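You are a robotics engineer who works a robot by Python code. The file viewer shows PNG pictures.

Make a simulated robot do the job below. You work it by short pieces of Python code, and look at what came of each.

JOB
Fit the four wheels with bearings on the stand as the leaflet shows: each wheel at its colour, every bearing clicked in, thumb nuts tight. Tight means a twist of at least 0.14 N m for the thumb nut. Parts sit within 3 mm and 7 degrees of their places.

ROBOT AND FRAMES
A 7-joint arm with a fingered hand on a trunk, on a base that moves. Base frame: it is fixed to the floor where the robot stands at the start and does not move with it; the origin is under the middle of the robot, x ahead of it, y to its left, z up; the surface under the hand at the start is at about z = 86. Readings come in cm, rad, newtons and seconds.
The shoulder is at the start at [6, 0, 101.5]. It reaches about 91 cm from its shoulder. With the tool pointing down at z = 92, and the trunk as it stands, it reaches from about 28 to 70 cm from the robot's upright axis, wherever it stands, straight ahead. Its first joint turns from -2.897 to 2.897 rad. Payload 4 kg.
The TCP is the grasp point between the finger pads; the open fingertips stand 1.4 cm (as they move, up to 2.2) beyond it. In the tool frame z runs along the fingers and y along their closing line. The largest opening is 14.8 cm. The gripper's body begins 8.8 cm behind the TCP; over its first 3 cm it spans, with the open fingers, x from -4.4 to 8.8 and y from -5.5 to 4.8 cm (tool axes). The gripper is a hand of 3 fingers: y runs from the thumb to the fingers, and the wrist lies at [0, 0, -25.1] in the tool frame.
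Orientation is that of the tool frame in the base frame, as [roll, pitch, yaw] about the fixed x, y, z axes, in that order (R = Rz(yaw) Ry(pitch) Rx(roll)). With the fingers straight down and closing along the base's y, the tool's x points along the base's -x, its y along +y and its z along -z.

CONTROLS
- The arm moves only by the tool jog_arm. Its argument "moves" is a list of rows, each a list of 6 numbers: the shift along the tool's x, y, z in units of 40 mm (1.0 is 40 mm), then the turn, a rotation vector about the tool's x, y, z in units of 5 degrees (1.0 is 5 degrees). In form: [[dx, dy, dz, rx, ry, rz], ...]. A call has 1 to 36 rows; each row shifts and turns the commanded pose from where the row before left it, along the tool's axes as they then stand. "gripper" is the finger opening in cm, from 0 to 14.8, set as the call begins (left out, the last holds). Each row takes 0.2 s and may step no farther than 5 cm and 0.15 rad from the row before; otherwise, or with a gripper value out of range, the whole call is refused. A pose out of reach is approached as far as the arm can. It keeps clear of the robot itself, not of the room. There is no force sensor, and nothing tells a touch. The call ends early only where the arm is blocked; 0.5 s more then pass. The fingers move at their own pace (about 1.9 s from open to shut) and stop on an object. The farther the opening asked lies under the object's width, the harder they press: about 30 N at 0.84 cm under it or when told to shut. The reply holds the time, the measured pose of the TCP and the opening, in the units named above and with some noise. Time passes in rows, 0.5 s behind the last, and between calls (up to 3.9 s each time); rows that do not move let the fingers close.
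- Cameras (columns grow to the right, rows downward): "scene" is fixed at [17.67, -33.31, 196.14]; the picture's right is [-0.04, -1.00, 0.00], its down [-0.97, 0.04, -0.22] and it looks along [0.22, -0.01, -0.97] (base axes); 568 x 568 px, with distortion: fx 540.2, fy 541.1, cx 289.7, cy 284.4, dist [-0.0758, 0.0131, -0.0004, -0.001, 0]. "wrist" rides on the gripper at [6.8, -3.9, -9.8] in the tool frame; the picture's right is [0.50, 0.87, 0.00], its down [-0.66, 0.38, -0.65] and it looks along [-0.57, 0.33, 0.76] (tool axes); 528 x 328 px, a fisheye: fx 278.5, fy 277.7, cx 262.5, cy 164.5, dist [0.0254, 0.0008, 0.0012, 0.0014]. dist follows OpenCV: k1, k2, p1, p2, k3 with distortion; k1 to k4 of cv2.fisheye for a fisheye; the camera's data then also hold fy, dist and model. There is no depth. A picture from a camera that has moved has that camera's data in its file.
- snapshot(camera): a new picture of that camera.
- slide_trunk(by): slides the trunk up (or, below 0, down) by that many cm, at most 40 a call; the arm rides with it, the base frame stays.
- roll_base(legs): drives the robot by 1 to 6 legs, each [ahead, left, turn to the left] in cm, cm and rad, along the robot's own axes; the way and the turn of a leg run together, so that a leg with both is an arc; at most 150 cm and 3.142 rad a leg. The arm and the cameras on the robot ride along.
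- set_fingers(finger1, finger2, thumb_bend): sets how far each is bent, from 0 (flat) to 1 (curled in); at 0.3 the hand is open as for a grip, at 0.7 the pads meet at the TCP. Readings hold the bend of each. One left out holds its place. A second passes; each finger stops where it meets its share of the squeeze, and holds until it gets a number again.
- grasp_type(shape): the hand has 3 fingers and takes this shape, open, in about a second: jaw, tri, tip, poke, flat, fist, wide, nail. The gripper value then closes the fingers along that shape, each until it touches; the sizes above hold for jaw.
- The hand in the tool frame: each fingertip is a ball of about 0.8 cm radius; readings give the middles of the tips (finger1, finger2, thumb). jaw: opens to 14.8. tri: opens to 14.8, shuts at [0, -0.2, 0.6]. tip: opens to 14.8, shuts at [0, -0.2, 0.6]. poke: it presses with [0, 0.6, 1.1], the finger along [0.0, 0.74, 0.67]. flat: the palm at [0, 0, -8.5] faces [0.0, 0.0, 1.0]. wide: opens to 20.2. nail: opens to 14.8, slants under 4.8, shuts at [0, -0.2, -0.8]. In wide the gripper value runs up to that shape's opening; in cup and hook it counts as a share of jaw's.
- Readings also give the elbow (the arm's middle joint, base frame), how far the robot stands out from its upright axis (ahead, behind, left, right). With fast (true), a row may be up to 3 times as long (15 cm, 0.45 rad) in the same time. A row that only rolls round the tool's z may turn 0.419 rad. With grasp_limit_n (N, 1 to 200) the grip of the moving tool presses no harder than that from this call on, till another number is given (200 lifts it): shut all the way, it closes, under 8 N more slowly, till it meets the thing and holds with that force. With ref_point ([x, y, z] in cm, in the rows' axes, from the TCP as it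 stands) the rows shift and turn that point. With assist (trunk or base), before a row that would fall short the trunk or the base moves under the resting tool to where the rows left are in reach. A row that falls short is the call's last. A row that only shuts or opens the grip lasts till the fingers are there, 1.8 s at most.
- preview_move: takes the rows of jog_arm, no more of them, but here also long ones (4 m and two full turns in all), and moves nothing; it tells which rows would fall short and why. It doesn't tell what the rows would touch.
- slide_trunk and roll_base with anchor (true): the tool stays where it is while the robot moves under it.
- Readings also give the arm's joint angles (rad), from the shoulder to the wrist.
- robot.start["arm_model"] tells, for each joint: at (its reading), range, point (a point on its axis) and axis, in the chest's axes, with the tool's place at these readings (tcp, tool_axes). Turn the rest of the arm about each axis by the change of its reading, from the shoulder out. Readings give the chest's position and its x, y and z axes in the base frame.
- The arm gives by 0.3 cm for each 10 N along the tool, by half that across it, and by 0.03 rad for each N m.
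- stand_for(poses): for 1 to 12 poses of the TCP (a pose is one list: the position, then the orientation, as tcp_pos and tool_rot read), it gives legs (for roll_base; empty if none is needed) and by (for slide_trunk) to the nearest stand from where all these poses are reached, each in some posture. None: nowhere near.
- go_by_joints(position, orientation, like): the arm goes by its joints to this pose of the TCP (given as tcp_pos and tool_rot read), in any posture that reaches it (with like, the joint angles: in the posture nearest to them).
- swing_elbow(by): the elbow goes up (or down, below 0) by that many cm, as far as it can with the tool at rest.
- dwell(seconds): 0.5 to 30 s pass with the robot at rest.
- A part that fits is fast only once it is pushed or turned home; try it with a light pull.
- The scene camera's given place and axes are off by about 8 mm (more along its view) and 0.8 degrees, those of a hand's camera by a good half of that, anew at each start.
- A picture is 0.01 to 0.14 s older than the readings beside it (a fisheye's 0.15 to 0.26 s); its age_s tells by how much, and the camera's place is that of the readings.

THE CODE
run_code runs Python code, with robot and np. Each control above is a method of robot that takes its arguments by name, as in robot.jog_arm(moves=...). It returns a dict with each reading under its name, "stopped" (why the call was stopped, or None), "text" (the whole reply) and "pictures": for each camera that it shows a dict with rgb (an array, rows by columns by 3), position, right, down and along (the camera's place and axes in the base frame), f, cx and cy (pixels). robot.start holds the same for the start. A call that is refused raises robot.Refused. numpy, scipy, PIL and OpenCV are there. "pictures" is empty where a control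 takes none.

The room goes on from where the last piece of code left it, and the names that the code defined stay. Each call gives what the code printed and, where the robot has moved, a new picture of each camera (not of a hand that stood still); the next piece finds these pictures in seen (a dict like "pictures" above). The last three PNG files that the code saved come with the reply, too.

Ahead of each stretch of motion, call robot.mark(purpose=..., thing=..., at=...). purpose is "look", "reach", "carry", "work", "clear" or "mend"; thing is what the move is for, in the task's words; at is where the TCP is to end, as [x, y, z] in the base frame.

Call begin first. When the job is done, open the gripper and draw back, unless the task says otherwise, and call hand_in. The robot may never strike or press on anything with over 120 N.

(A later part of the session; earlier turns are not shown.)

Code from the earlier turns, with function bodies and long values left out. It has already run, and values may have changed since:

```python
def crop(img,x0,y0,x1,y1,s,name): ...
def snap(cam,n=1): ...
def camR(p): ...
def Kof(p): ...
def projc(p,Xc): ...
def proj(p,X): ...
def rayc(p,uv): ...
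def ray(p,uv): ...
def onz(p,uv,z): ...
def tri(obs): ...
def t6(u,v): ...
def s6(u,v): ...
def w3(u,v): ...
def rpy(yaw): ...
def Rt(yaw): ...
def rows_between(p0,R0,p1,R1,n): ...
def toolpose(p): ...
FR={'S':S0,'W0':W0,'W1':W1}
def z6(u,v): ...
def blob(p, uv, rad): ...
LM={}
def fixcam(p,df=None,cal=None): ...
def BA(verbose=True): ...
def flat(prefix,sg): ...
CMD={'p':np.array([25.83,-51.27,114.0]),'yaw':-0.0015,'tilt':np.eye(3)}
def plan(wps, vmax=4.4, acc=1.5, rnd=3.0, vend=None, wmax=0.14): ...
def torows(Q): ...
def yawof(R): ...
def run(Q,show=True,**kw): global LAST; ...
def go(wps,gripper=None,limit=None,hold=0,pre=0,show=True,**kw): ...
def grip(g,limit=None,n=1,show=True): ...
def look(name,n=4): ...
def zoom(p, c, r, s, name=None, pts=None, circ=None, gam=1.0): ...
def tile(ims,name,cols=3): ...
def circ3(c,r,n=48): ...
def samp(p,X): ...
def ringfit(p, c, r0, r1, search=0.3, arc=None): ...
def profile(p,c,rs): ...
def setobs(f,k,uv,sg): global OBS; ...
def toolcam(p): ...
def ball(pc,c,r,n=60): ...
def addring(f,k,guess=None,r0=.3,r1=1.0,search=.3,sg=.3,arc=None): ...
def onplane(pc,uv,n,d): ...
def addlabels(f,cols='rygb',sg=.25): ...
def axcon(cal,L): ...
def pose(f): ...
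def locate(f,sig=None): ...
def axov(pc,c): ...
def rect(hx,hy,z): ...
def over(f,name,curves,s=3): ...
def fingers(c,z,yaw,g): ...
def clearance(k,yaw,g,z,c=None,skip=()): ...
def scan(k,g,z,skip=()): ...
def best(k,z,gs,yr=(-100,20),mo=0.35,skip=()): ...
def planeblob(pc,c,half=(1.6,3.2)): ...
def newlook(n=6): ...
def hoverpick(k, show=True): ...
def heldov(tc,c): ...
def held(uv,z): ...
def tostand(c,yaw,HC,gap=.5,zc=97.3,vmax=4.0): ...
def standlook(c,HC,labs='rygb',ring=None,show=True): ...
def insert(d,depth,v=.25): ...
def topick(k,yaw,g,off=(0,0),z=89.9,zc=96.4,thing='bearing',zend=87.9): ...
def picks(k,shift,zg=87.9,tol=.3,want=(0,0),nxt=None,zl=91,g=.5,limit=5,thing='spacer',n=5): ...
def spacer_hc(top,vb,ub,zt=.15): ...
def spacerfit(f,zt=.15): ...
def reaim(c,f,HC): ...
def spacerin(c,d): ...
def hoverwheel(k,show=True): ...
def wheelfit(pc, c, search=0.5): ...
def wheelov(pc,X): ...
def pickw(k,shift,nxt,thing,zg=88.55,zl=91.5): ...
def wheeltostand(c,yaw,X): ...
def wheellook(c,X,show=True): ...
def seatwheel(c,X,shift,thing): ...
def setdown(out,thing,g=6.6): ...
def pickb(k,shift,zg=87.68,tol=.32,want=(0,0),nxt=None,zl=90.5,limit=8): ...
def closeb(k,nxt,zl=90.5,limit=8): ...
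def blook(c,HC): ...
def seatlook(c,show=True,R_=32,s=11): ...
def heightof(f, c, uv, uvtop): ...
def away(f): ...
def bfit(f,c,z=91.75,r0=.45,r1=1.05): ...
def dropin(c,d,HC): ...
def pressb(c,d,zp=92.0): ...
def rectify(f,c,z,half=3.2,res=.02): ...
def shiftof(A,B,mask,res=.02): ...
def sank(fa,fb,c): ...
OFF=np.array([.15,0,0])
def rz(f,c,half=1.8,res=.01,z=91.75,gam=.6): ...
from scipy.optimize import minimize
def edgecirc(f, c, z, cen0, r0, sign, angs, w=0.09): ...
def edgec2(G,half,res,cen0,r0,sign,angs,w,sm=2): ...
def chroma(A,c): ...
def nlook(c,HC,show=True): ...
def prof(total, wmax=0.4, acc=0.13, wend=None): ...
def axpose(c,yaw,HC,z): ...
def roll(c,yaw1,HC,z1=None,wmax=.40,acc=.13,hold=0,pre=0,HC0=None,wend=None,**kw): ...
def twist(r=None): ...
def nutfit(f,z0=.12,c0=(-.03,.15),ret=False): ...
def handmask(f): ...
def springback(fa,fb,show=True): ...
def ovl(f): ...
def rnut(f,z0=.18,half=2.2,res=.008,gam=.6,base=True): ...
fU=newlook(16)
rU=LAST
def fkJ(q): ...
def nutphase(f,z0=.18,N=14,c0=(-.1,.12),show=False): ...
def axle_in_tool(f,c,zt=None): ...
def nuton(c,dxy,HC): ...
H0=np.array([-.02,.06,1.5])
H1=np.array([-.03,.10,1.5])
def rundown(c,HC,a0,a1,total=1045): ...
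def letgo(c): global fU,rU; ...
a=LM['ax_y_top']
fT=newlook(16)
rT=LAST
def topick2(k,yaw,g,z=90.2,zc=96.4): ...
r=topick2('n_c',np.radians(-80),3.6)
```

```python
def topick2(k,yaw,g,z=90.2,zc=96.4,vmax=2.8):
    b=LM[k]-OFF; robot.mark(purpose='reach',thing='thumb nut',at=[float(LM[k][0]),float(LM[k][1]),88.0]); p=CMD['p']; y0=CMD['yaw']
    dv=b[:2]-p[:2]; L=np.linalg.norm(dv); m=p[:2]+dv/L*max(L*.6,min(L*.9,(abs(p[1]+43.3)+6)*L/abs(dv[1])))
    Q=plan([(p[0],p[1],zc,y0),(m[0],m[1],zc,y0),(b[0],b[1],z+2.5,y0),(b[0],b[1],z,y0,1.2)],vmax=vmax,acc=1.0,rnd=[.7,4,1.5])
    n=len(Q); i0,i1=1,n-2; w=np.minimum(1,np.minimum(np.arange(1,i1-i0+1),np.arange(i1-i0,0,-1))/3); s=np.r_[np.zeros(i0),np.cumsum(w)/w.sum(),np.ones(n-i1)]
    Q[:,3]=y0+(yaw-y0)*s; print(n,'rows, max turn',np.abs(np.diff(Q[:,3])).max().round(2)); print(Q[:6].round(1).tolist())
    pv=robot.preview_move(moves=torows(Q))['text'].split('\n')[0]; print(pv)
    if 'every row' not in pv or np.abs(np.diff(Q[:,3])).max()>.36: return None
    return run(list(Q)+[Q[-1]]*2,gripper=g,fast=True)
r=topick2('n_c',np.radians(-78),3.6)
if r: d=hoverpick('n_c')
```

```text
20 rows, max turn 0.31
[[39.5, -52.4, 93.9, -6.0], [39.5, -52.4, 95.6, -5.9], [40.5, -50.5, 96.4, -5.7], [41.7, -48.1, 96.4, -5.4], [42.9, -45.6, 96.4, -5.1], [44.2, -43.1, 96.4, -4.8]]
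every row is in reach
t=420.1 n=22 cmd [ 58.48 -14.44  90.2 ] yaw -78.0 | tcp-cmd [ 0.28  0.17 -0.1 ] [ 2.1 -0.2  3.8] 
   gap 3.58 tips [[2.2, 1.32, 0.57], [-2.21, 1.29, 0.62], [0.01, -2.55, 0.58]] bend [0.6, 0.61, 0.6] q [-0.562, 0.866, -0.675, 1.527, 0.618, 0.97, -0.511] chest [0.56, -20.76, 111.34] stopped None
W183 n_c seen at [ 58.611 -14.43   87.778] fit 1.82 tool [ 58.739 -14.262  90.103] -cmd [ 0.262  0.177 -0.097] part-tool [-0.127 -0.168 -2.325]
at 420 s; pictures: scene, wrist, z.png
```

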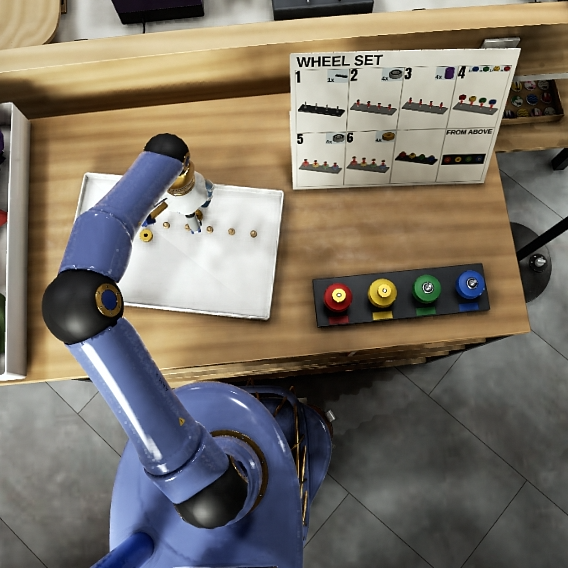

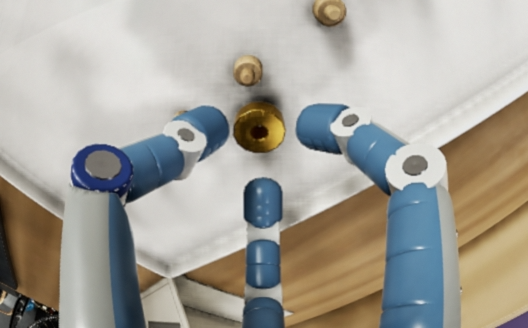

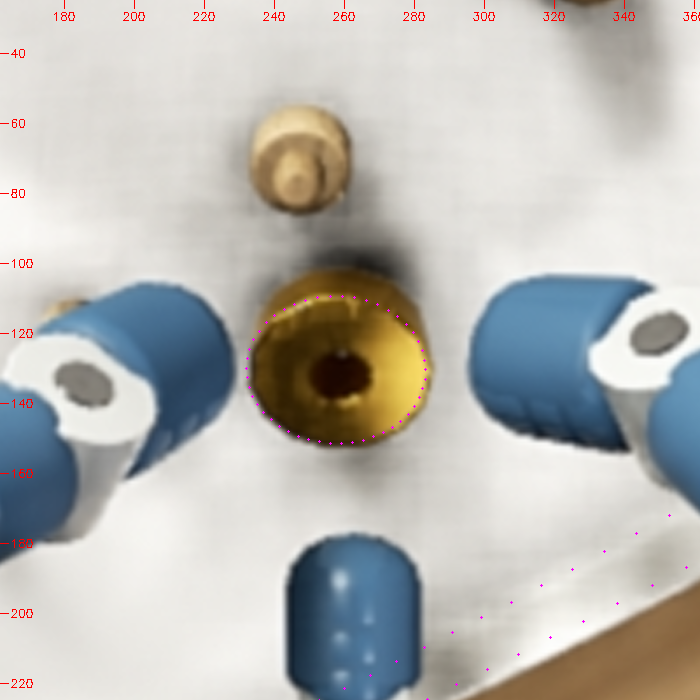

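```python
for uv,Y in (((262.6,130),-55),((262.8,131.7),-65),((259.1,131.6),-78)): print(Rt(np.radians(Y))@held(uv,2.45))
s=(Rt(CMD['yaw'])@held((259.1,131.6),2.45))[:2]
f=picks('n_c',s*.9,zg=87.92,g=1.0,limit=7,thing='thumb nut',nxt=[40.5,-61.3,94.7],n=3)
if f: tc=toolcam(FR[f]); zoom(FR[f],(263,155),36,9,'z.png',gam=.8,circ=[proj(tc,circ3(np.array([-.1,.15,.2]),1.3)),proj(tc,circ3(np.array([-.1,.15,.2]),.42))])
```

```text
[ 0.072  0.022 -2.45 ]
[ 0.168 -0.044 -2.45 ]
[ 0.008 -0.202 -2.45 ]
t=421.5 n=6 cmd [ 58.48 -14.62  87.92] yaw -78.0 | tcp-cmd [ 0.14 -0.06  0.06] [3.1 0.  3.8] 
   gap 3.65 tips [[2.2, 1.32, 0.57], [-2.21, 1.29, 0.62], [0.01, -2.55, 0.58]] bend [0.61, 0.61, 0.6] q [-0.545, 0.897, -0.649, 1.536, 0.635, 0.927, -0.527] chest [0.54, -20.76, 111.34] stopped None
W184 n_c seen at [ 58.739 -14.527  87.778] fit 1.08 tool [ 58.733 -14.569  88.038] -cmd [0.249 0.051 0.118] part-tool [ 0.006  0.042 -0.26 ]
t=422.7 n=3 cmd [ 58.48 -14.62  87.92] yaw -78.0 | tcp-cmd [ 0.16 -0.03  0.01] [ 3.5 -1.9  3.8] 
   gap 2.41 tips [[1.7, 0.97, 0.58], [-1.65, 0.93, 0.47], [0.05, -1.71, 0.41]] bend [0.64, 0.65, 0.64] q [-0.543, 0.897, -0.648, 1.536, 0.637, 0.927, -0.529] chest [0.55, -20.75, 111.34] stopped None
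t=424.1 n=6 cmd [ 58.48 -14.62  91.  ] yaw -78.0 | tcp-cmd [ 0.25  0.14 -0.16] [ 2.1 -0.2  3.8] 
   gap 2.35 tips [[1.79, 0.98, 0.61], [-1.65, 0.93, 0.47], [0.05, -1.71, 0.41]] bend [0.64, 0.65, 0.64] q [-0.555, 0.848, -0.67, 1.524, 0.599, 0.981, -0.503] chest [0.56, -20.75, 111.34] stopped None
at 424 s; pictures: scene, wrist, z.png
```

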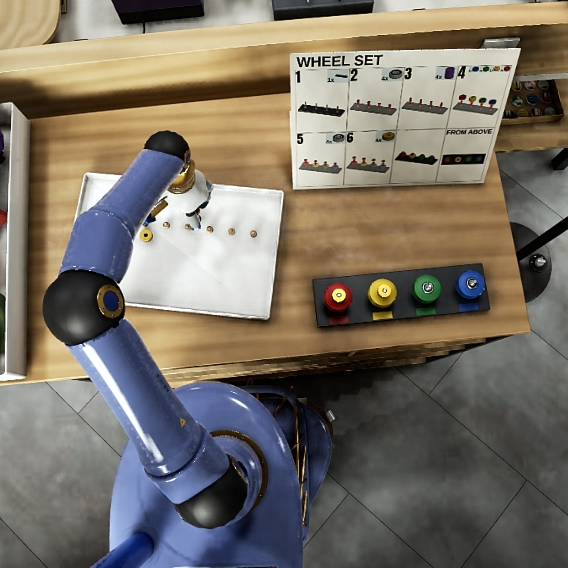

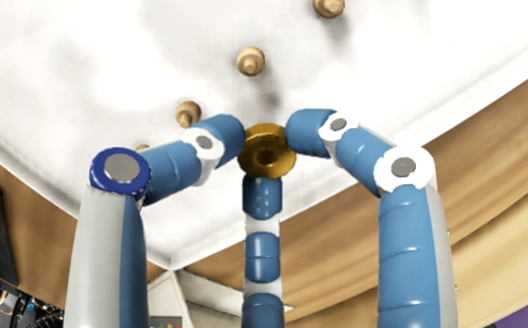

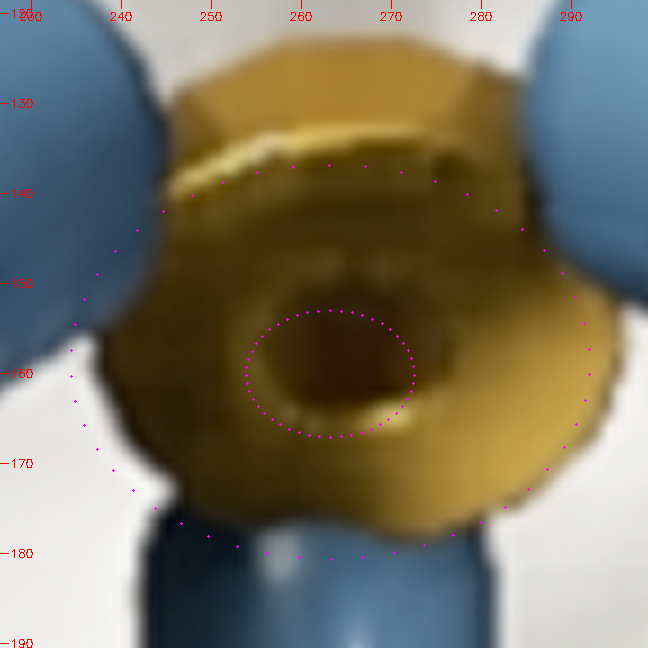

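```python
m=held((266.4,156.9),0.22); HC=np.r_[m[:2],1.52]; print(HC); OFFS=np.array([.31,-.03,0])
tostand('g',np.radians(15),HC,gap=.45,zc=96.4); f,d=nlook('g',HC); X,uv,cst=axle_in_tool(f,'g'); print(uv,'axle-nut base by rings',Rt(CMD['yaw'])@np.r_[(X-HC)[:2],0])
```

```text
[0.125 0.185 1.52 ]
t=428.0 n=19 cmd [ 40.33 -61.39  95.12] yaw 15.0 | tcp-cmd [0.59 0.05 0.06] [-4.5  2.9  0.8] 
   gap 2.37 tips [[1.79, 0.98, 0.61], [-1.5, 0.85, 0.49], [0.05, -1.71, 0.41]] bend [0.64, 0.65, 0.64] q [0.621, 0.716, -0.37, 1.478, 0.281, 1.0, -2.896] chest [0.54, -20.78, 111.57] stopped None
skip r 9.49 False
W187 tool [ 40.851 -61.311  95.081] -cmd [ 0.525  0.078 -0.035] tilt [-3.5  3.1  0.6] res {'lab_y': [-0.0, 0.1], 'lab_g': [-0.0, -0.1]}
axle-part (base) [-0.21  -0.103 -0.415]
[269.018 117.034] axle-nut base by rings [-0.198  0.043  0.   ]
at 428 s; pictures: scene, wrist, z.png
```

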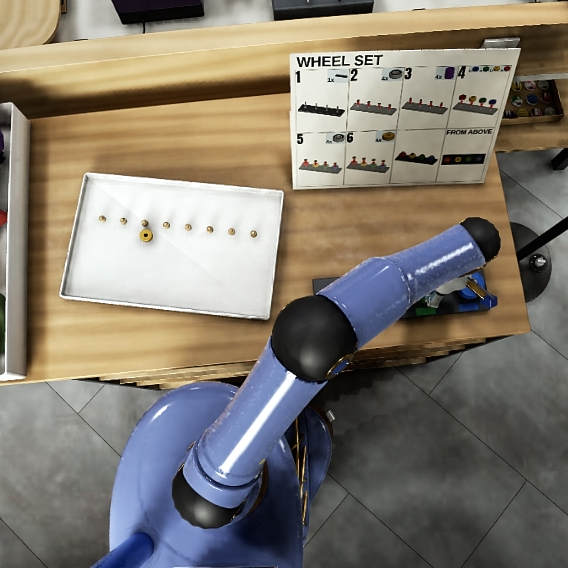

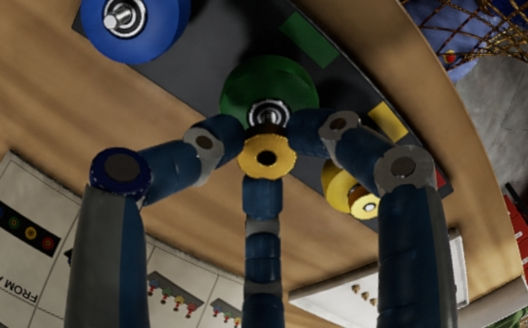

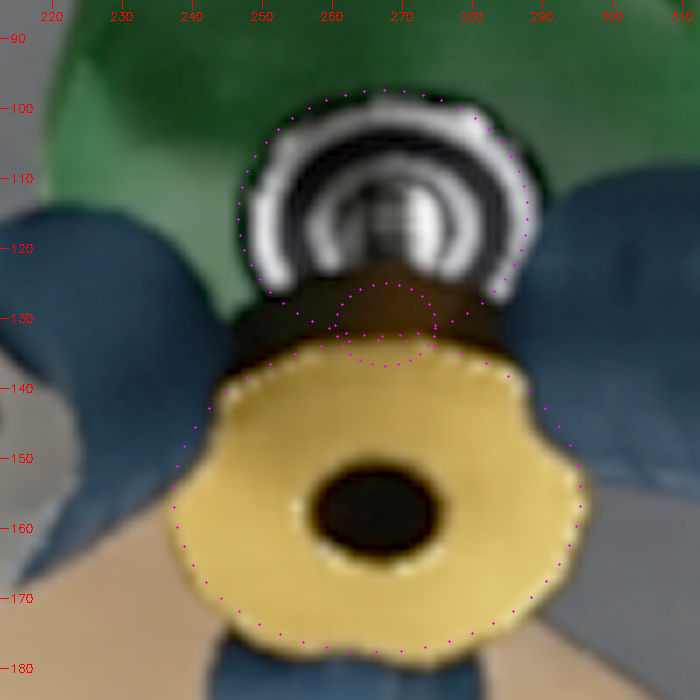

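```python
m=held((266.3,157.3),0.22); HC=np.r_[m[:2],1.52]
p=CMD['p']; go([(p[0]-.1,p[1]-.02,94.85,CMD['yaw'],.2)],hold=2)
f,d=nlook('g',HC); X,uv,cst=axle_in_tool(f,'g'); print(uv,'axle-nut base by rings',Rt(CMD['yaw'])@np.r_[(X-HC)[:2],0])
```

```text
t=429.0 n=4 cmd [ 40.23 -61.41  94.85] yaw 15.0 | tcp-cmd [0.5  0.1  0.02] [-4.   1.  -1.2] 
   gap 2.37 tips [[1.79, 0.98, 0.61], [-1.5, 0.85, 0.49], [0.05, -1.71, 0.41]] bend [0.64, 0.65, 0.64] q [0.654, 0.71, -0.319, 1.482, 0.244, 0.986, -2.871] chest [0.54, -20.77, 111.53] stopped None
skip r 8.73 False
W188 tool [ 40.808 -61.32   94.885] -cmd [0.583 0.09  0.035] tilt [-4.6  3.4  0.3] res {'lab_y': [-0.2, 0.1], 'lab_g': [0.1, -0.0]}
axle-part (base) [-0.187 -0.107 -0.219]
[268.127 119.776] axle-nut base by rings [-0.177 -0.003  0.   ]
at 429 s; pictures: scene, wrist, z.png
```

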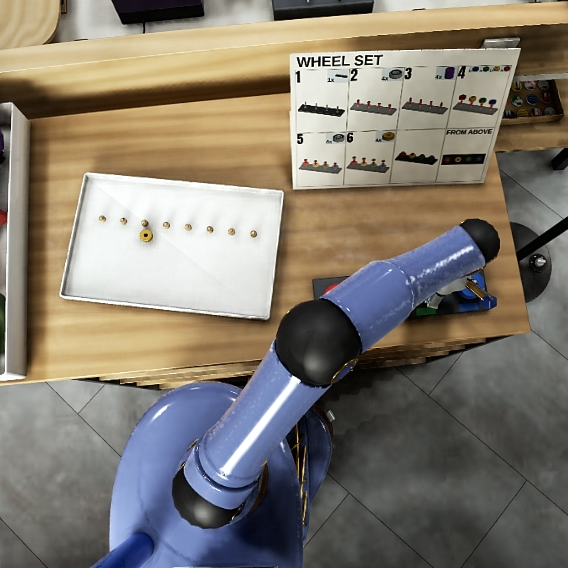

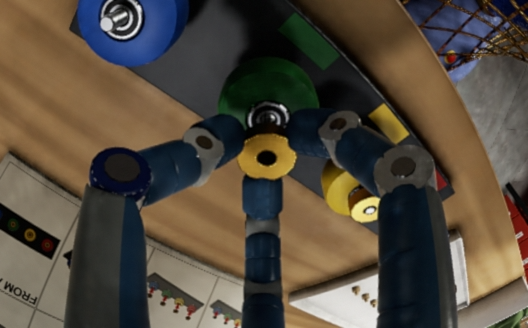

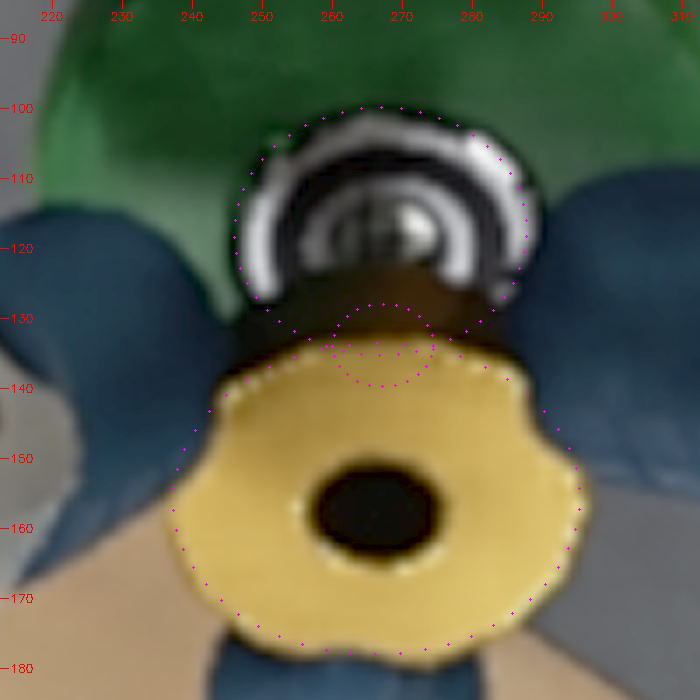

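```python
p=CMD['p']; run([np.r_[p[0]-.1,p[1]-.04,94.86,CMD['yaw']]],show=False) if False else None
def nuton(c,dxy,HC):
    a=LM[f'ax_{c}_top']; robot.mark(purpose='work',thing='thumb nut',at=[float(a[0]),float(a[1]),93.2])
    p=CMD['p']+np.r_[dxy,0]; Y=CMD['yaw']; z0=93.15+HC[2]
    r=go([(p[0],p[1],min(p[2],z0+.2),Y,.15),(p[0],p[1],z0-.5,Y,.22)],rnd=0,vend=.22)
    if r['tcp_pos'][2]-CMD['p'][2]>.3: print('HELD UP'); return nlook(c,HC)
    go([(p[0],p[1],z0-1.28,Y,.3)],hold=0)
    return nlook(c,HC)
f,d=nuton('g',[-.19,-.08],HC)
```

```text
t=430.4 n=5 cmd [ 40.04 -61.49  94.17] yaw 15.0 | tcp-cmd [ 0.39  0.01 -0.04] [-4.5  2.9 -1.2] 
   gap 2.41 tips [[1.79, 0.98, 0.61], [-1.5, 0.85, 0.49], [0.05, -1.71, 0.41]] bend [0.63, 0.65, 0.64] q [0.661, 0.721, -0.316, 1.489, 0.246, 0.97, -2.878] chest [0.54, -20.77, 111.53] stopped None
t=431.3 n=3 cmd [ 40.04 -61.49  93.39] yaw 15.0 | tcp-cmd [0.39 0.12 0.09] [-5.9  0.5 -1.2] 
   gap 2.45 tips [[1.69, 0.99, 0.56], [-1.57, 0.94, 0.49], [0.05, -1.71, 0.41]] bend [0.64, 0.65, 0.64] q [0.724, 0.716, -0.22, 1.496, 0.175, 0.946, -2.829] chest [0.54, -20.8, 111.47] stopped None
skip r 4.34 False
skip y 5.37 False
W189 tool [ 40.573 -61.416  93.551] -cmd [0.538 0.074 0.161] tilt [-5.   1.8  0.2] res {'lab_g': [-0.0, 0.1]}
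axle-part (base) [ 0.045 -0.01   1.115]
at 431 s; pictures: scene, wrist, z.png
```

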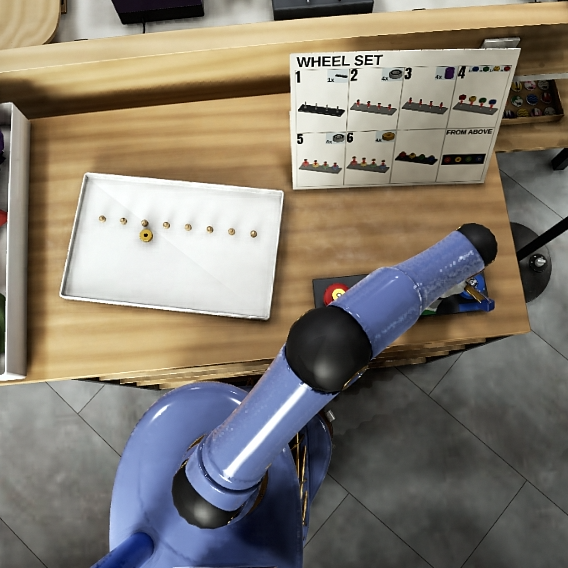

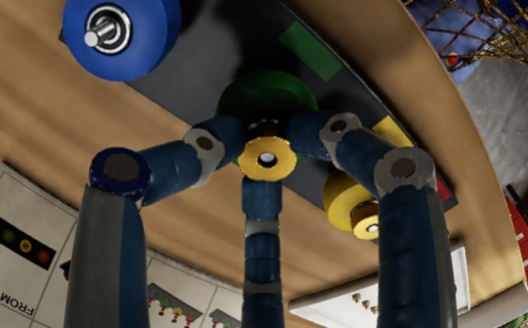

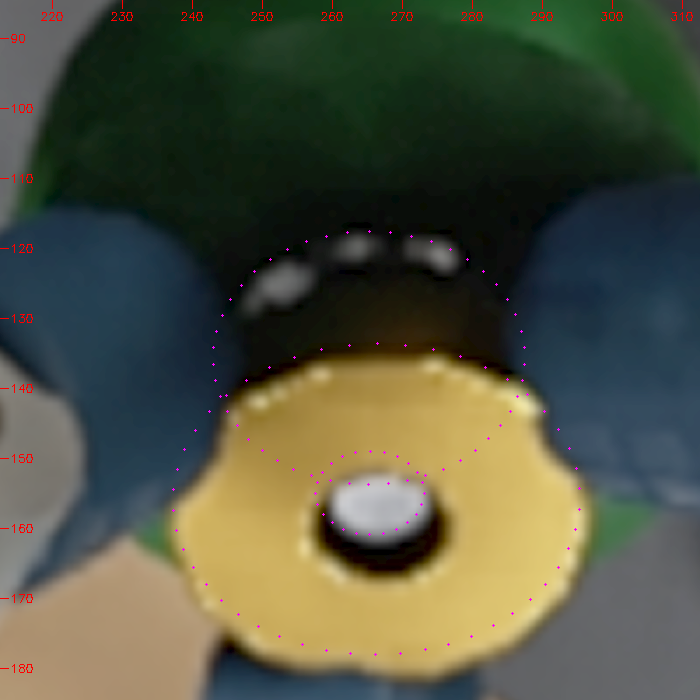

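```python
OFFS=np.array([.38,.02,0])
done=rundown('g',np.array([.08,.22,1.5]),20,-351)
```

```text
t=435.4 n=19 cmd [ 40.2  -61.5   93.27] yaw -351.0 | tcp-cmd [0.35 0.03 0.08] [-1.9 -4.4  0.5] 
   gap 2.45 tips [[1.81, 0.98, 0.54], [-1.53, 0.94, 0.47], [0.04, -1.65, 0.49]] bend [0.64, 0.65, 0.64] q [0.159, 1.203, -1.344, 1.494, 1.183, 1.388, 2.979] chest [0.48, -20.81, 111.56] stopped None
t=440.4 n=19 cmd [ 40.09 -61.36  93.38] yaw 20.0 | tcp-cmd [ 0.52 -0.1  -0.16] [ 2.6 -5.4  5.5] 
   gap 3.35 tips [[2.25, 1.36, 0.62], [-2.22, 1.36, 0.54], [0.03, -2.53, 0.62]] bend [0.61, 0.61, 0.61] q [0.766, 0.717, -0.162, 1.494, 0.138, 0.941, -2.897] chest [0.41, -20.94, 111.46] stopped None
W190 nut centre [0.011 0.263] R 1.391 phase(tool) 24.7 conf 1.017 tip out -0.114
t=445.9 n=21 cmd [ 40.07 -61.4   93.27] yaw -351.0 | tcp-cmd [ 0.57 -0.08 -0.09] [-2.   2.7  4.5] 
   gap 2.26 tips [[1.87, 0.87, 0.59], [-1.54, 0.77, 0.48], [0.03, -1.56, 0.52]] bend [0.63, 0.65, 0.64] q [0.159, 1.194, -1.333, 1.491, 1.166, 1.379, 2.983] chest [0.53, -20.82, 111.34] stopped None
turned 737 twist [-0.2  4.5]
t=451.0 n=19 cmd [ 40.09 -61.36  93.27] yaw 20.0 | tcp-cmd [ 0.65 -0.12 -0.07] [1.8 2.8 1.5] 
   gap 3.46 tips [[2.31, 1.31, 0.55], [-2.27, 1.3, 0.62], [-0.06, -2.55, 0.6]] bend [0.6, 0.6, 0.61] q [0.778, 0.719, -0.136, 1.491, 0.112, 0.941, -2.869] chest [0.48, -20.71, 111.48] stopped None
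W191 nut centre [0.045 0.303] R 1.394 phase(tool) 17.4 conf 1.006 tip out -0.017
t=455.9 n=18 cmd [ 40.17 -61.35  93.17] yaw -288.0 | tcp-cmd [0.58 0.08 0.17] [0.2 0.6 4. ] 
   gap 1.63 tips [[1.96, 0.94, 0.69], [-1.43, 0.97, 0.67], [-0.03, -1.46, 0.55]] bend [0.63, 0.65, 0.66] q [0.194, 1.089, -1.196, 1.491, 1.033, 1.281, 1.941] chest [0.52, -20.75, 111.41] stopped None
turned 1045 twist [-3.2  4. ]
at 456 s; pictures: scene, wrist, z.png
```

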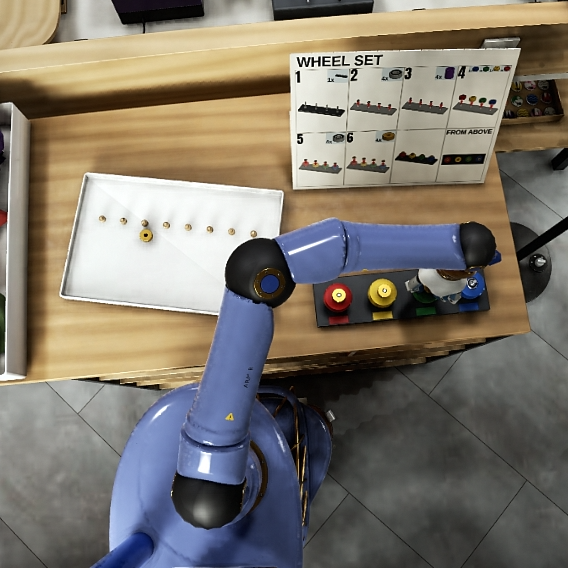

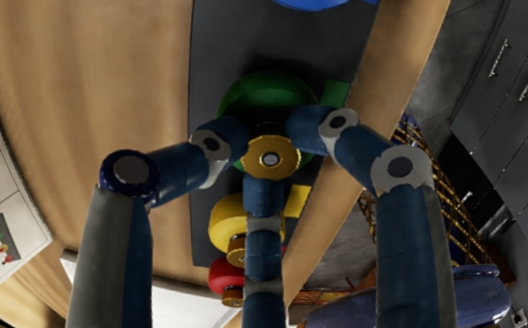

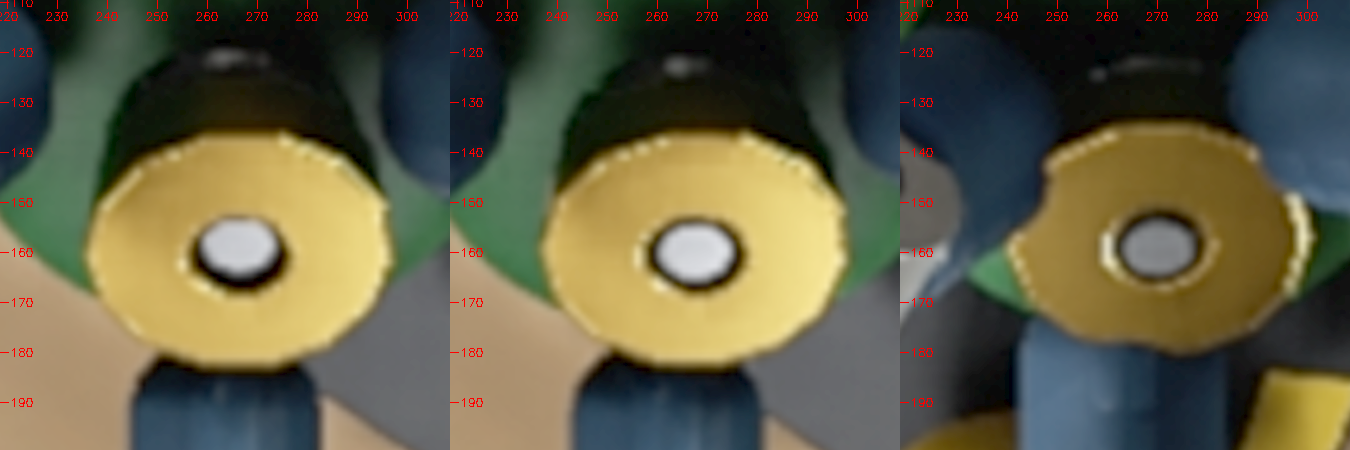

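```python
roll('g',np.radians(-341),H1,z1=93.14,wmax=.16,acc=.07,gripper=1.0,grasp_limit_n=30,hold=1)
fT=newlook(16); rT=LAST; print(twist())
```

```text
t=458.0 n=9 cmd [ 40.09 -61.4   93.14] yaw -341.0 | tcp-cmd [ 0.81 -0.01  0.15] [-7.   9.2  9. ] 
   gap 1.57 tips [[2.13, 0.62, 0.63], [-1.25, 0.84, 0.61], [-0.03, -1.34, 0.5]] bend [0.62, 0.66, 0.66] q [0.164, 1.166, -1.297, 1.482, 1.124, 1.349, 2.831] chest [0.58, -20.75, 111.43] stopped None
(np.float64(-6.318138716893276), np.float64(8.999755097249642))
at 458 s; pictures: scene, wrist
```

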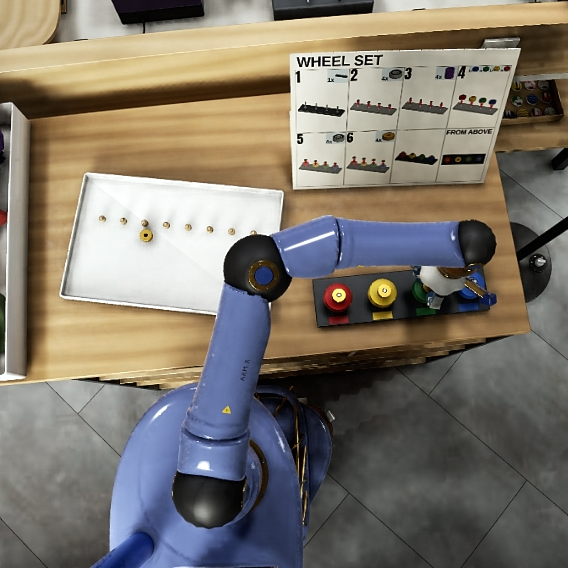

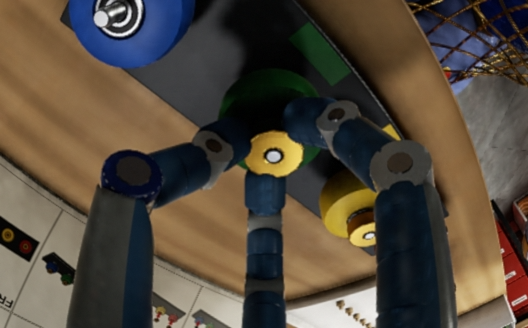

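```python
roll('g',np.radians(-346),H1,z1=93.14,wmax=.05,acc=.05,hold=1)
fT=newlook(16); rT=LAST; print(twist())
x=letgo('g'); tile([ovl(fU)],'z.png'); tile([rnut(x,gam=.55) for x in ('W193',fT,fU)],'z2.png')
```

```text
t=459.2 n=3 cmd [ 40.08 -61.4   93.14] yaw -346.0 | tcp-cmd [ 0.62 -0.09  0.33] [-1.8  4.7 10.2] 
   gap 1.57 tips [[2.03, 0.68, 0.72], [-1.28, 0.69, 0.54], [-0.03, -1.34, 0.5]] bend [0.63, 0.66, 0.66] q [0.168, 1.169, -1.302, 1.482, 1.133, 1.356, 2.909] chest [0.58, -20.76, 111.43] stopped None
(np.float64(-3.6967962156245484), np.float64(10.248018297567237))
t=460.7 n=1 cmd [ 40.08 -61.4   93.14] yaw -346.0 | tcp-cmd [ 0.48  0.11 -0.12] [-0.3 -1.1  0.2] 
   gap 4.01 tips [[2.48, 1.47, 0.56], [-2.48, 1.39, 0.61], [-0.01, -2.68, 0.58]] bend [0.59, 0.6, 0.59] q [0.164, 1.169, -1.297, 1.499, 1.141, 1.349, 2.908] chest [0.54, -20.74, 111.43] stopped None
[-0.004  0.     0.005  0.017  0.008 -0.007 -0.001] (np.float64(0.39109466304259044), np.float64(0.24626195602904744))
W194 W195 n 38761 far 5995 rot mrad [-0.25 -9.15 -8.88] shift mm [-2.03  2.26 -3.52] +- [0.26 0.29 0.28] rms 21.72 7.78
twist N m 0.296
W195 c [-0.042  0.297] R 1.459 {10: np.float64(0.03), 12: np.float64(0.07), 13: np.float64(0.1), 14: np.float64(0.13), 15: np.float64(0.02), 16: np.float64(0.03)} phase tool 19.8 clockwise in base 5.8
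at 461 s; pictures: scene, wrist, z.png, z2.png
```

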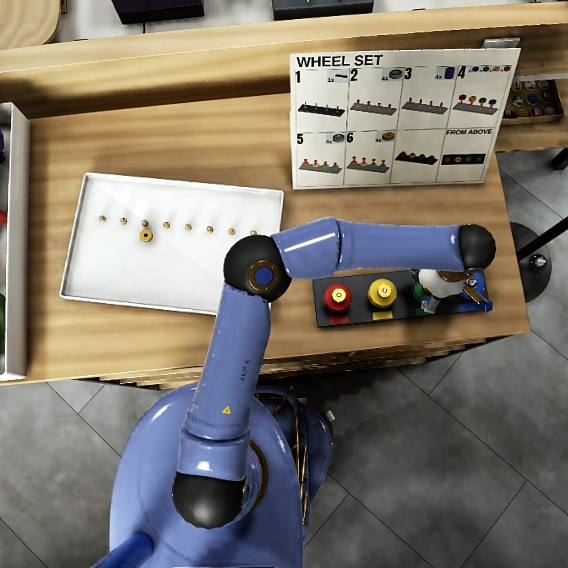

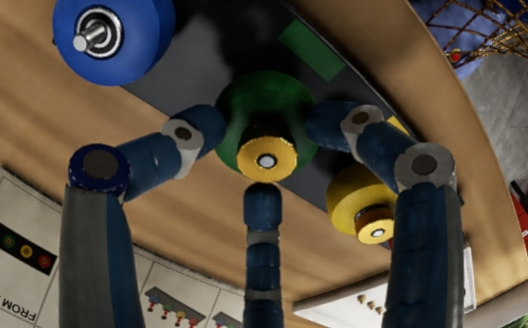

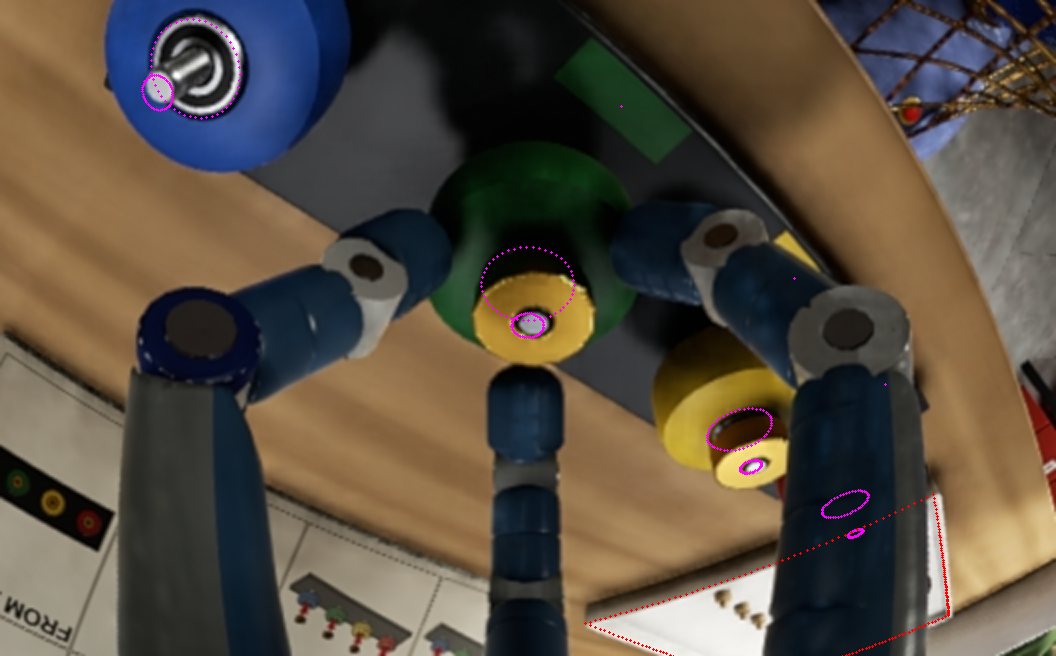

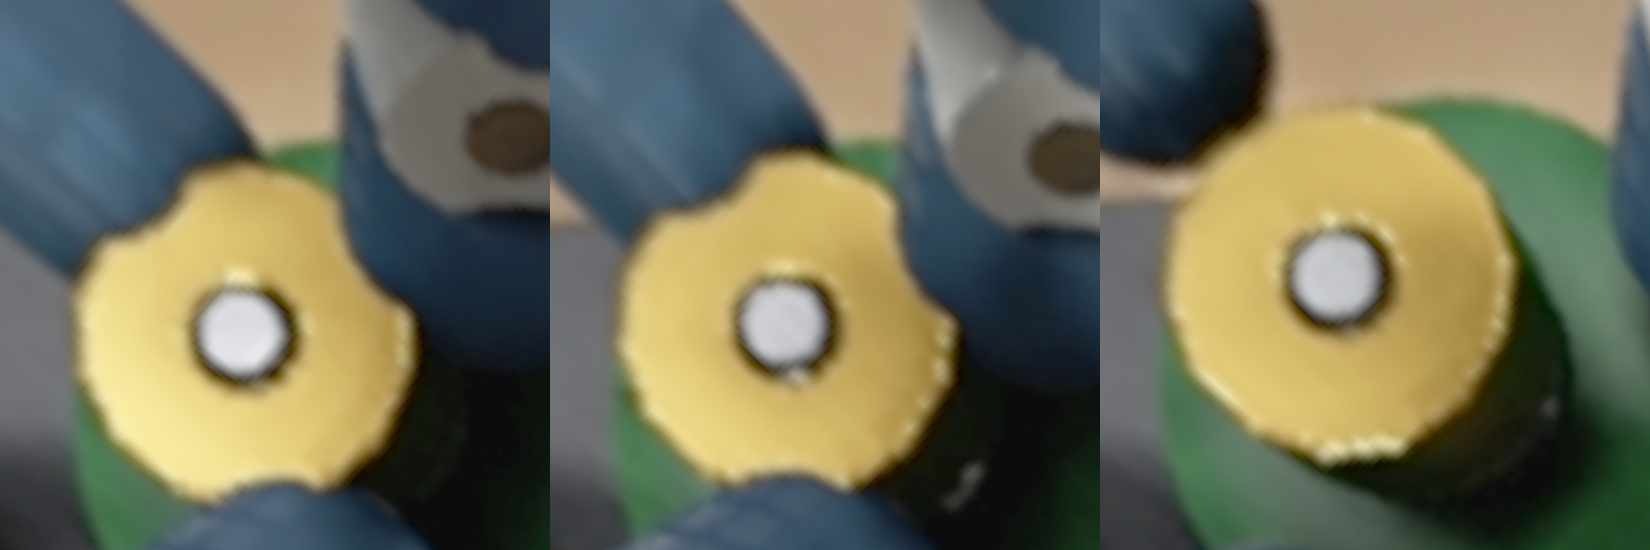

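```python
a=LM['ax_g_top']; robot.mark(purpose='work',thing='thumb nut',at=[float(a[0]),float(a[1]),93.15])
print(held((265.8,162),-.02), Rt(CMD['yaw'])@held((265.8,162),-.02))
OFFS=np.array([.44,0,0]); fG0=fU
roll('g',np.radians(-316),H0,z1=93.15,wmax=.3,acc=.16)
roll('g',np.radians(-343),H1,z1=93.13,wmax=.12,acc=.06,gripper=1.0,grasp_limit_n=26,pre=2,hold=2)
fT=newlook(16); rT=LAST; print(twist())
x=letgo('g'); tile([rnut(x,gam=.55) for x in (fG0,fT,fU)],'z.png')
```

```text
[ 0.03   0.207 -0.02 ] [-0.079  0.194  0.02 ]
t=461.7 n=3 cmd [ 40.05 -61.33  93.15] yaw -316.0 | tcp-cmd [ 0.55  0.14 -0.18] [0.5 6.1 3.6] 
   gap 3.78 tips [[2.31, 1.27, 0.62], [-2.21, 1.26, 0.44], [-0.01, -2.68, 0.58]] bend [0.6, 0.6, 0.6] q [0.18, 1.127, -1.241, 1.492, 1.08, 1.311, 2.407] chest [0.53, -20.74, 111.46] stopped None
t=464.6 n=9 cmd [ 40.03 -61.38  93.13] yaw -343.0 | tcp-cmd [ 0.44 -0.1   0.05] [-8.7  2.5 10.9] 
   gap 2.38 tips [[1.8, 0.75, 0.54], [-1.61, -0.12, 0.19], [-0.03, -1.54, 0.33]] bend [0.64, 0.68, 0.65] q [0.162, 1.164, -1.297, 1.497, 1.131, 1.342, 2.848] chest [0.55, -20.79, 111.41] stopped None
(np.float64(-111.41117810685893), np.float64(10.905587404214206))
t=466.4 n=1 cmd [ 40.03 -61.38  93.13] yaw -343.0 | tcp-cmd [ 0.59  0.18 -0.08] [-4.6  2.8  2.9] 
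   gap 3.83 tips [[2.49, 1.59, 0.63], [-2.32, 1.3, 0.61], [0.0, -2.71, 0.59]] bend [0.58, 0.6, 0.6] q [0.161, 1.166, -1.295, 1.503, 1.134, 1.344, 2.855] chest [0.55, -20.74, 111.41] stopped None
[-0.001  0.002  0.002  0.006  0.003  0.002  0.007] (np.float64(1.0988577942041384), np.float64(2.8938591041357173))
W196 W197 n 40656 far 8962 rot mrad [11.55 -5.92 -3.77] shift mm [ 2.4   1.7  -1.77] +- [1.12 1.21 1.19] rms 24.42 18.2
twist N m 0.126
W197 c [0.05  0.185] R 1.452 {10: np.float64(0.03), 12: np.float64(0.03), 13: np.float64(0.03), 14: np.float64(0.12), 15: np.float64(0.05), 16: np.float64(0.08)} phase tool 8.6 clockwise in base 17.3
at 466 s; pictures: scene, wrist, z.png
```

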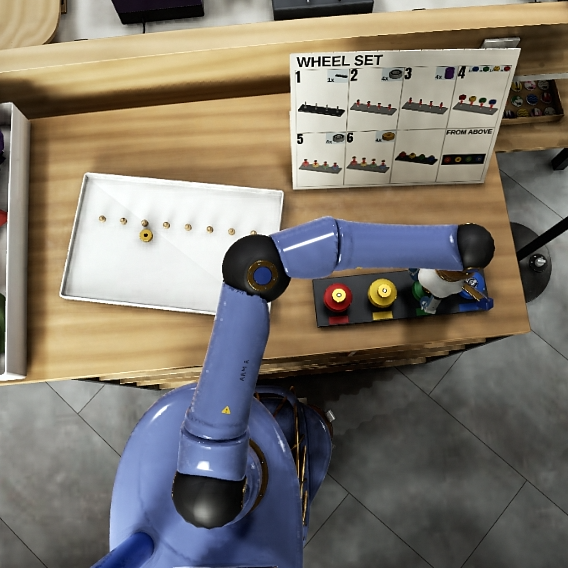

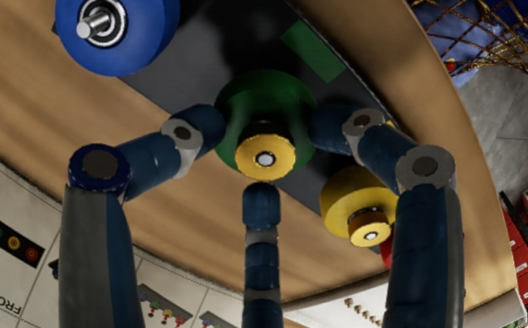

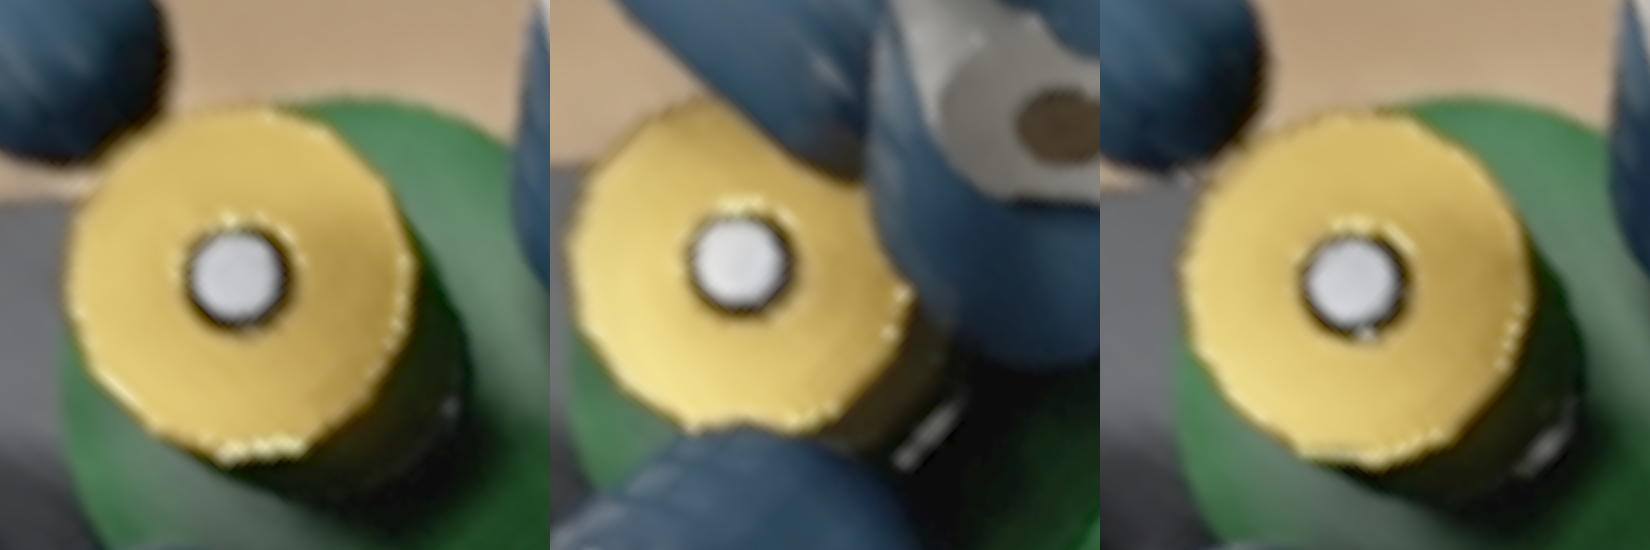

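```python
def tipnow(f):
    tc=toolcam(FR[f]); z=FR[f]['cmd'][0][2]-93.15
    A=FR[f]['rgb'].astype(float); best=None
    g=np.arange(-.6,.7,.02); Yg,Xg=np.meshgrid(g,g,indexing='ij'); an=np.radians(np.arange(0,360,10))
    def sc(c):
        o=lambda k:np.sqrt(np.clip(samp(tc,np.c_[c[0]+k*np.cos(an),c[1]+k*np.sin(an),np.full(36,z)])[:,2],0,None)+8); return (o(.27)-o(.41)).mean()
    b=max((sc((x,y)),x,y) for x in np.arange(-.5,.6,.05) for y in np.arange(-.4,.7,.05)); s=minimize(lambda c:-sc(c),b[1:],method='Nelder-Mead',options={'xatol':1e-3})
    return np.r_[s.x,0]
def setoffs(f,c):
    global OFFS
    T=tipnow(f); p,y=FR[f]['cmd']; OFFS=np.r_[(LM[f'ax_{c}_top']-Rt(y)@T-p)[:2],0]; print(f,'tip in tool',T.round(2),'OFFS',OFFS.round(2))
for x,c in (('W165','r'),('W167','r'),('W169','r'),('W180','y'),('W182','y'),('W195','g'),('W197','g')): setoffs(x,c)
a=LM['ax_g_top']; robot.mark(purpose='work',thing='thumb nut',at=[float(a[0]),float(a[1]),93.15])
HT=np.array([-.13,0.,0]); fG1=fU
roll('g',np.radians(-308),HT,z1=93.15,wmax=.3,acc=.16)
roll('g',np.radians(-345),HT,z1=93.13,wmax=.13,acc=.07,gripper=1.0,grasp_limit_n=20,pre=2,hold=2)
fT=newlook(16); rT=LAST; print(twist())
```

```text
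W165 tip in tool [-0.14  0.05  0.  ] OFFS [0.27 0.06 0.  ]
W167 tip in tool [-0.17  0.07  0.  ] OFFS [0.27 0.09 0.  ]
W169 tip in tool [-0.03  0.05  0.  ] OFFS [0.25 0.01 0.  ]
W180 tip in tool [0.09 0.14 0.  ] OFFS [ 0.4  -0.05  0.  ]
W182 tip in tool [-0.05  0.21  0.  ] OFFS [ 0.34 -0.11  0.  ]
W195 tip in tool [0.08 0.22 0.  ] OFFS [ 0.51 -0.07  0.  ]
W197 tip in tool [0.16 0.1  0.  ] OFFS [0.62 0.05 0.  ]
t=467.5 n=3 cmd [ 39.77 -61.43  93.15] yaw -308.0 | tcp-cmd [ 0.61  0.11 -0.17] [-1.2  0.1  5. ] 
   gap 3.71 tips [[2.25, 1.33, 0.66], [-2.32, 1.3, 0.61], [0.0, -2.71, 0.59]] bend [0.6, 0.6, 0.6] q [0.178, 1.119, -1.237, 1.51, 1.079, 1.299, 2.257] chest [0.54, -20.75, 111.42] stopped None
t=470.4 n=10 cmd [ 39.72 -61.36  93.13] yaw -345.0 | tcp-cmd [ 0.67 -0.06 -0.04] [-2.  -2.6 10.8] 
   gap 2.09 tips [[1.73, 0.25, 0.42], [-1.01, 1.44, 0.5], [0.09, -1.7, 0.53]] bend [0.67, 0.66, 0.65] q [0.161, 1.173, -1.312, 1.506, 1.15, 1.354, 2.868] chest [0.53, -20.75, 111.42] stopped None
(np.float64(-14.567105402373402), np.float64(10.790663493372278))
at 470 s; pictures: scene, wrist
```

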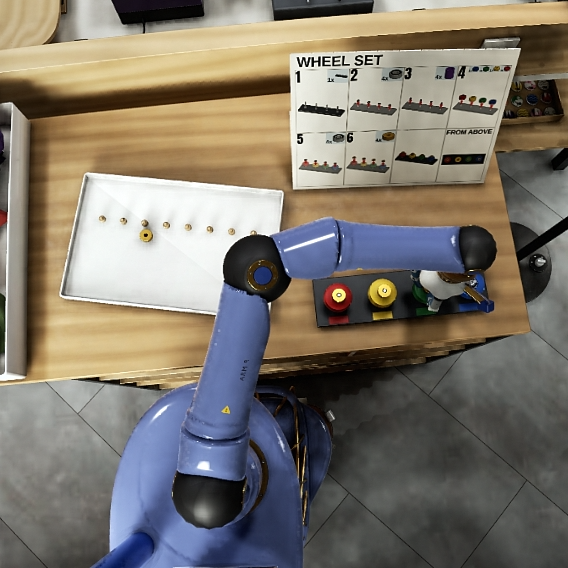

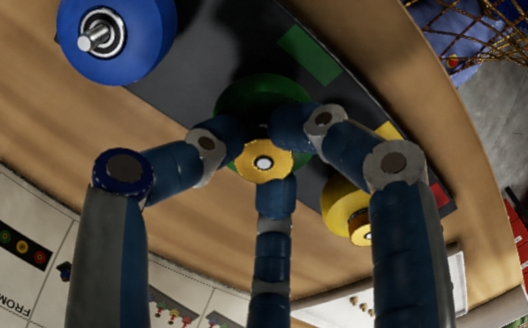

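```python
x=letgo('g'); tile([rnut(x,gam=.55) for x in (fG1,fT,fU)],'z.png'); setoffs(fU,'g')
```

```text
t=472.0 n=1 cmd [ 39.72 -61.36  93.13] yaw -345.0 | tcp-cmd [ 0.67  0.01 -0.07] [-3.   1.3  2.8] 
   gap 3.88 tips [[2.33, 1.43, 0.58], [-2.36, 1.42, 0.54], [-0.01, -2.72, 0.6]] bend [0.6, 0.6, 0.6] q [0.159, 1.176, -1.312, 1.506, 1.15, 1.356, 2.88] chest [0.55, -20.74, 111.42] stopped None
[-0.002  0.003  0.     0.     0.     0.002  0.012] (np.float64(0.0976992481396574), np.float64(2.795855948486157))
W198 W199 n 38907 far 7268 rot mrad [ 1.98  3.48 -9.26] shift mm [ 0.19  1.35 -1.36] +- [0.21 0.21 0.21] rms 21.71 6.42
twist N m 0.309
W199 c [-0.266  0.209] R 1.484 {10: np.float64(0.08), 12: np.float64(0.06), 13: np.float64(0.05), 14: np.float64(0.05), 15: np.float64(0.04), 16: np.float64(0.08)} phase tool 4.4 clockwise in base 15.1
W199 tip in tool [-0.13  0.1   0.  ] OFFS [ 0.64 -0.04  0.  ]
at 472 s; pictures: scene, wrist, z.png
```

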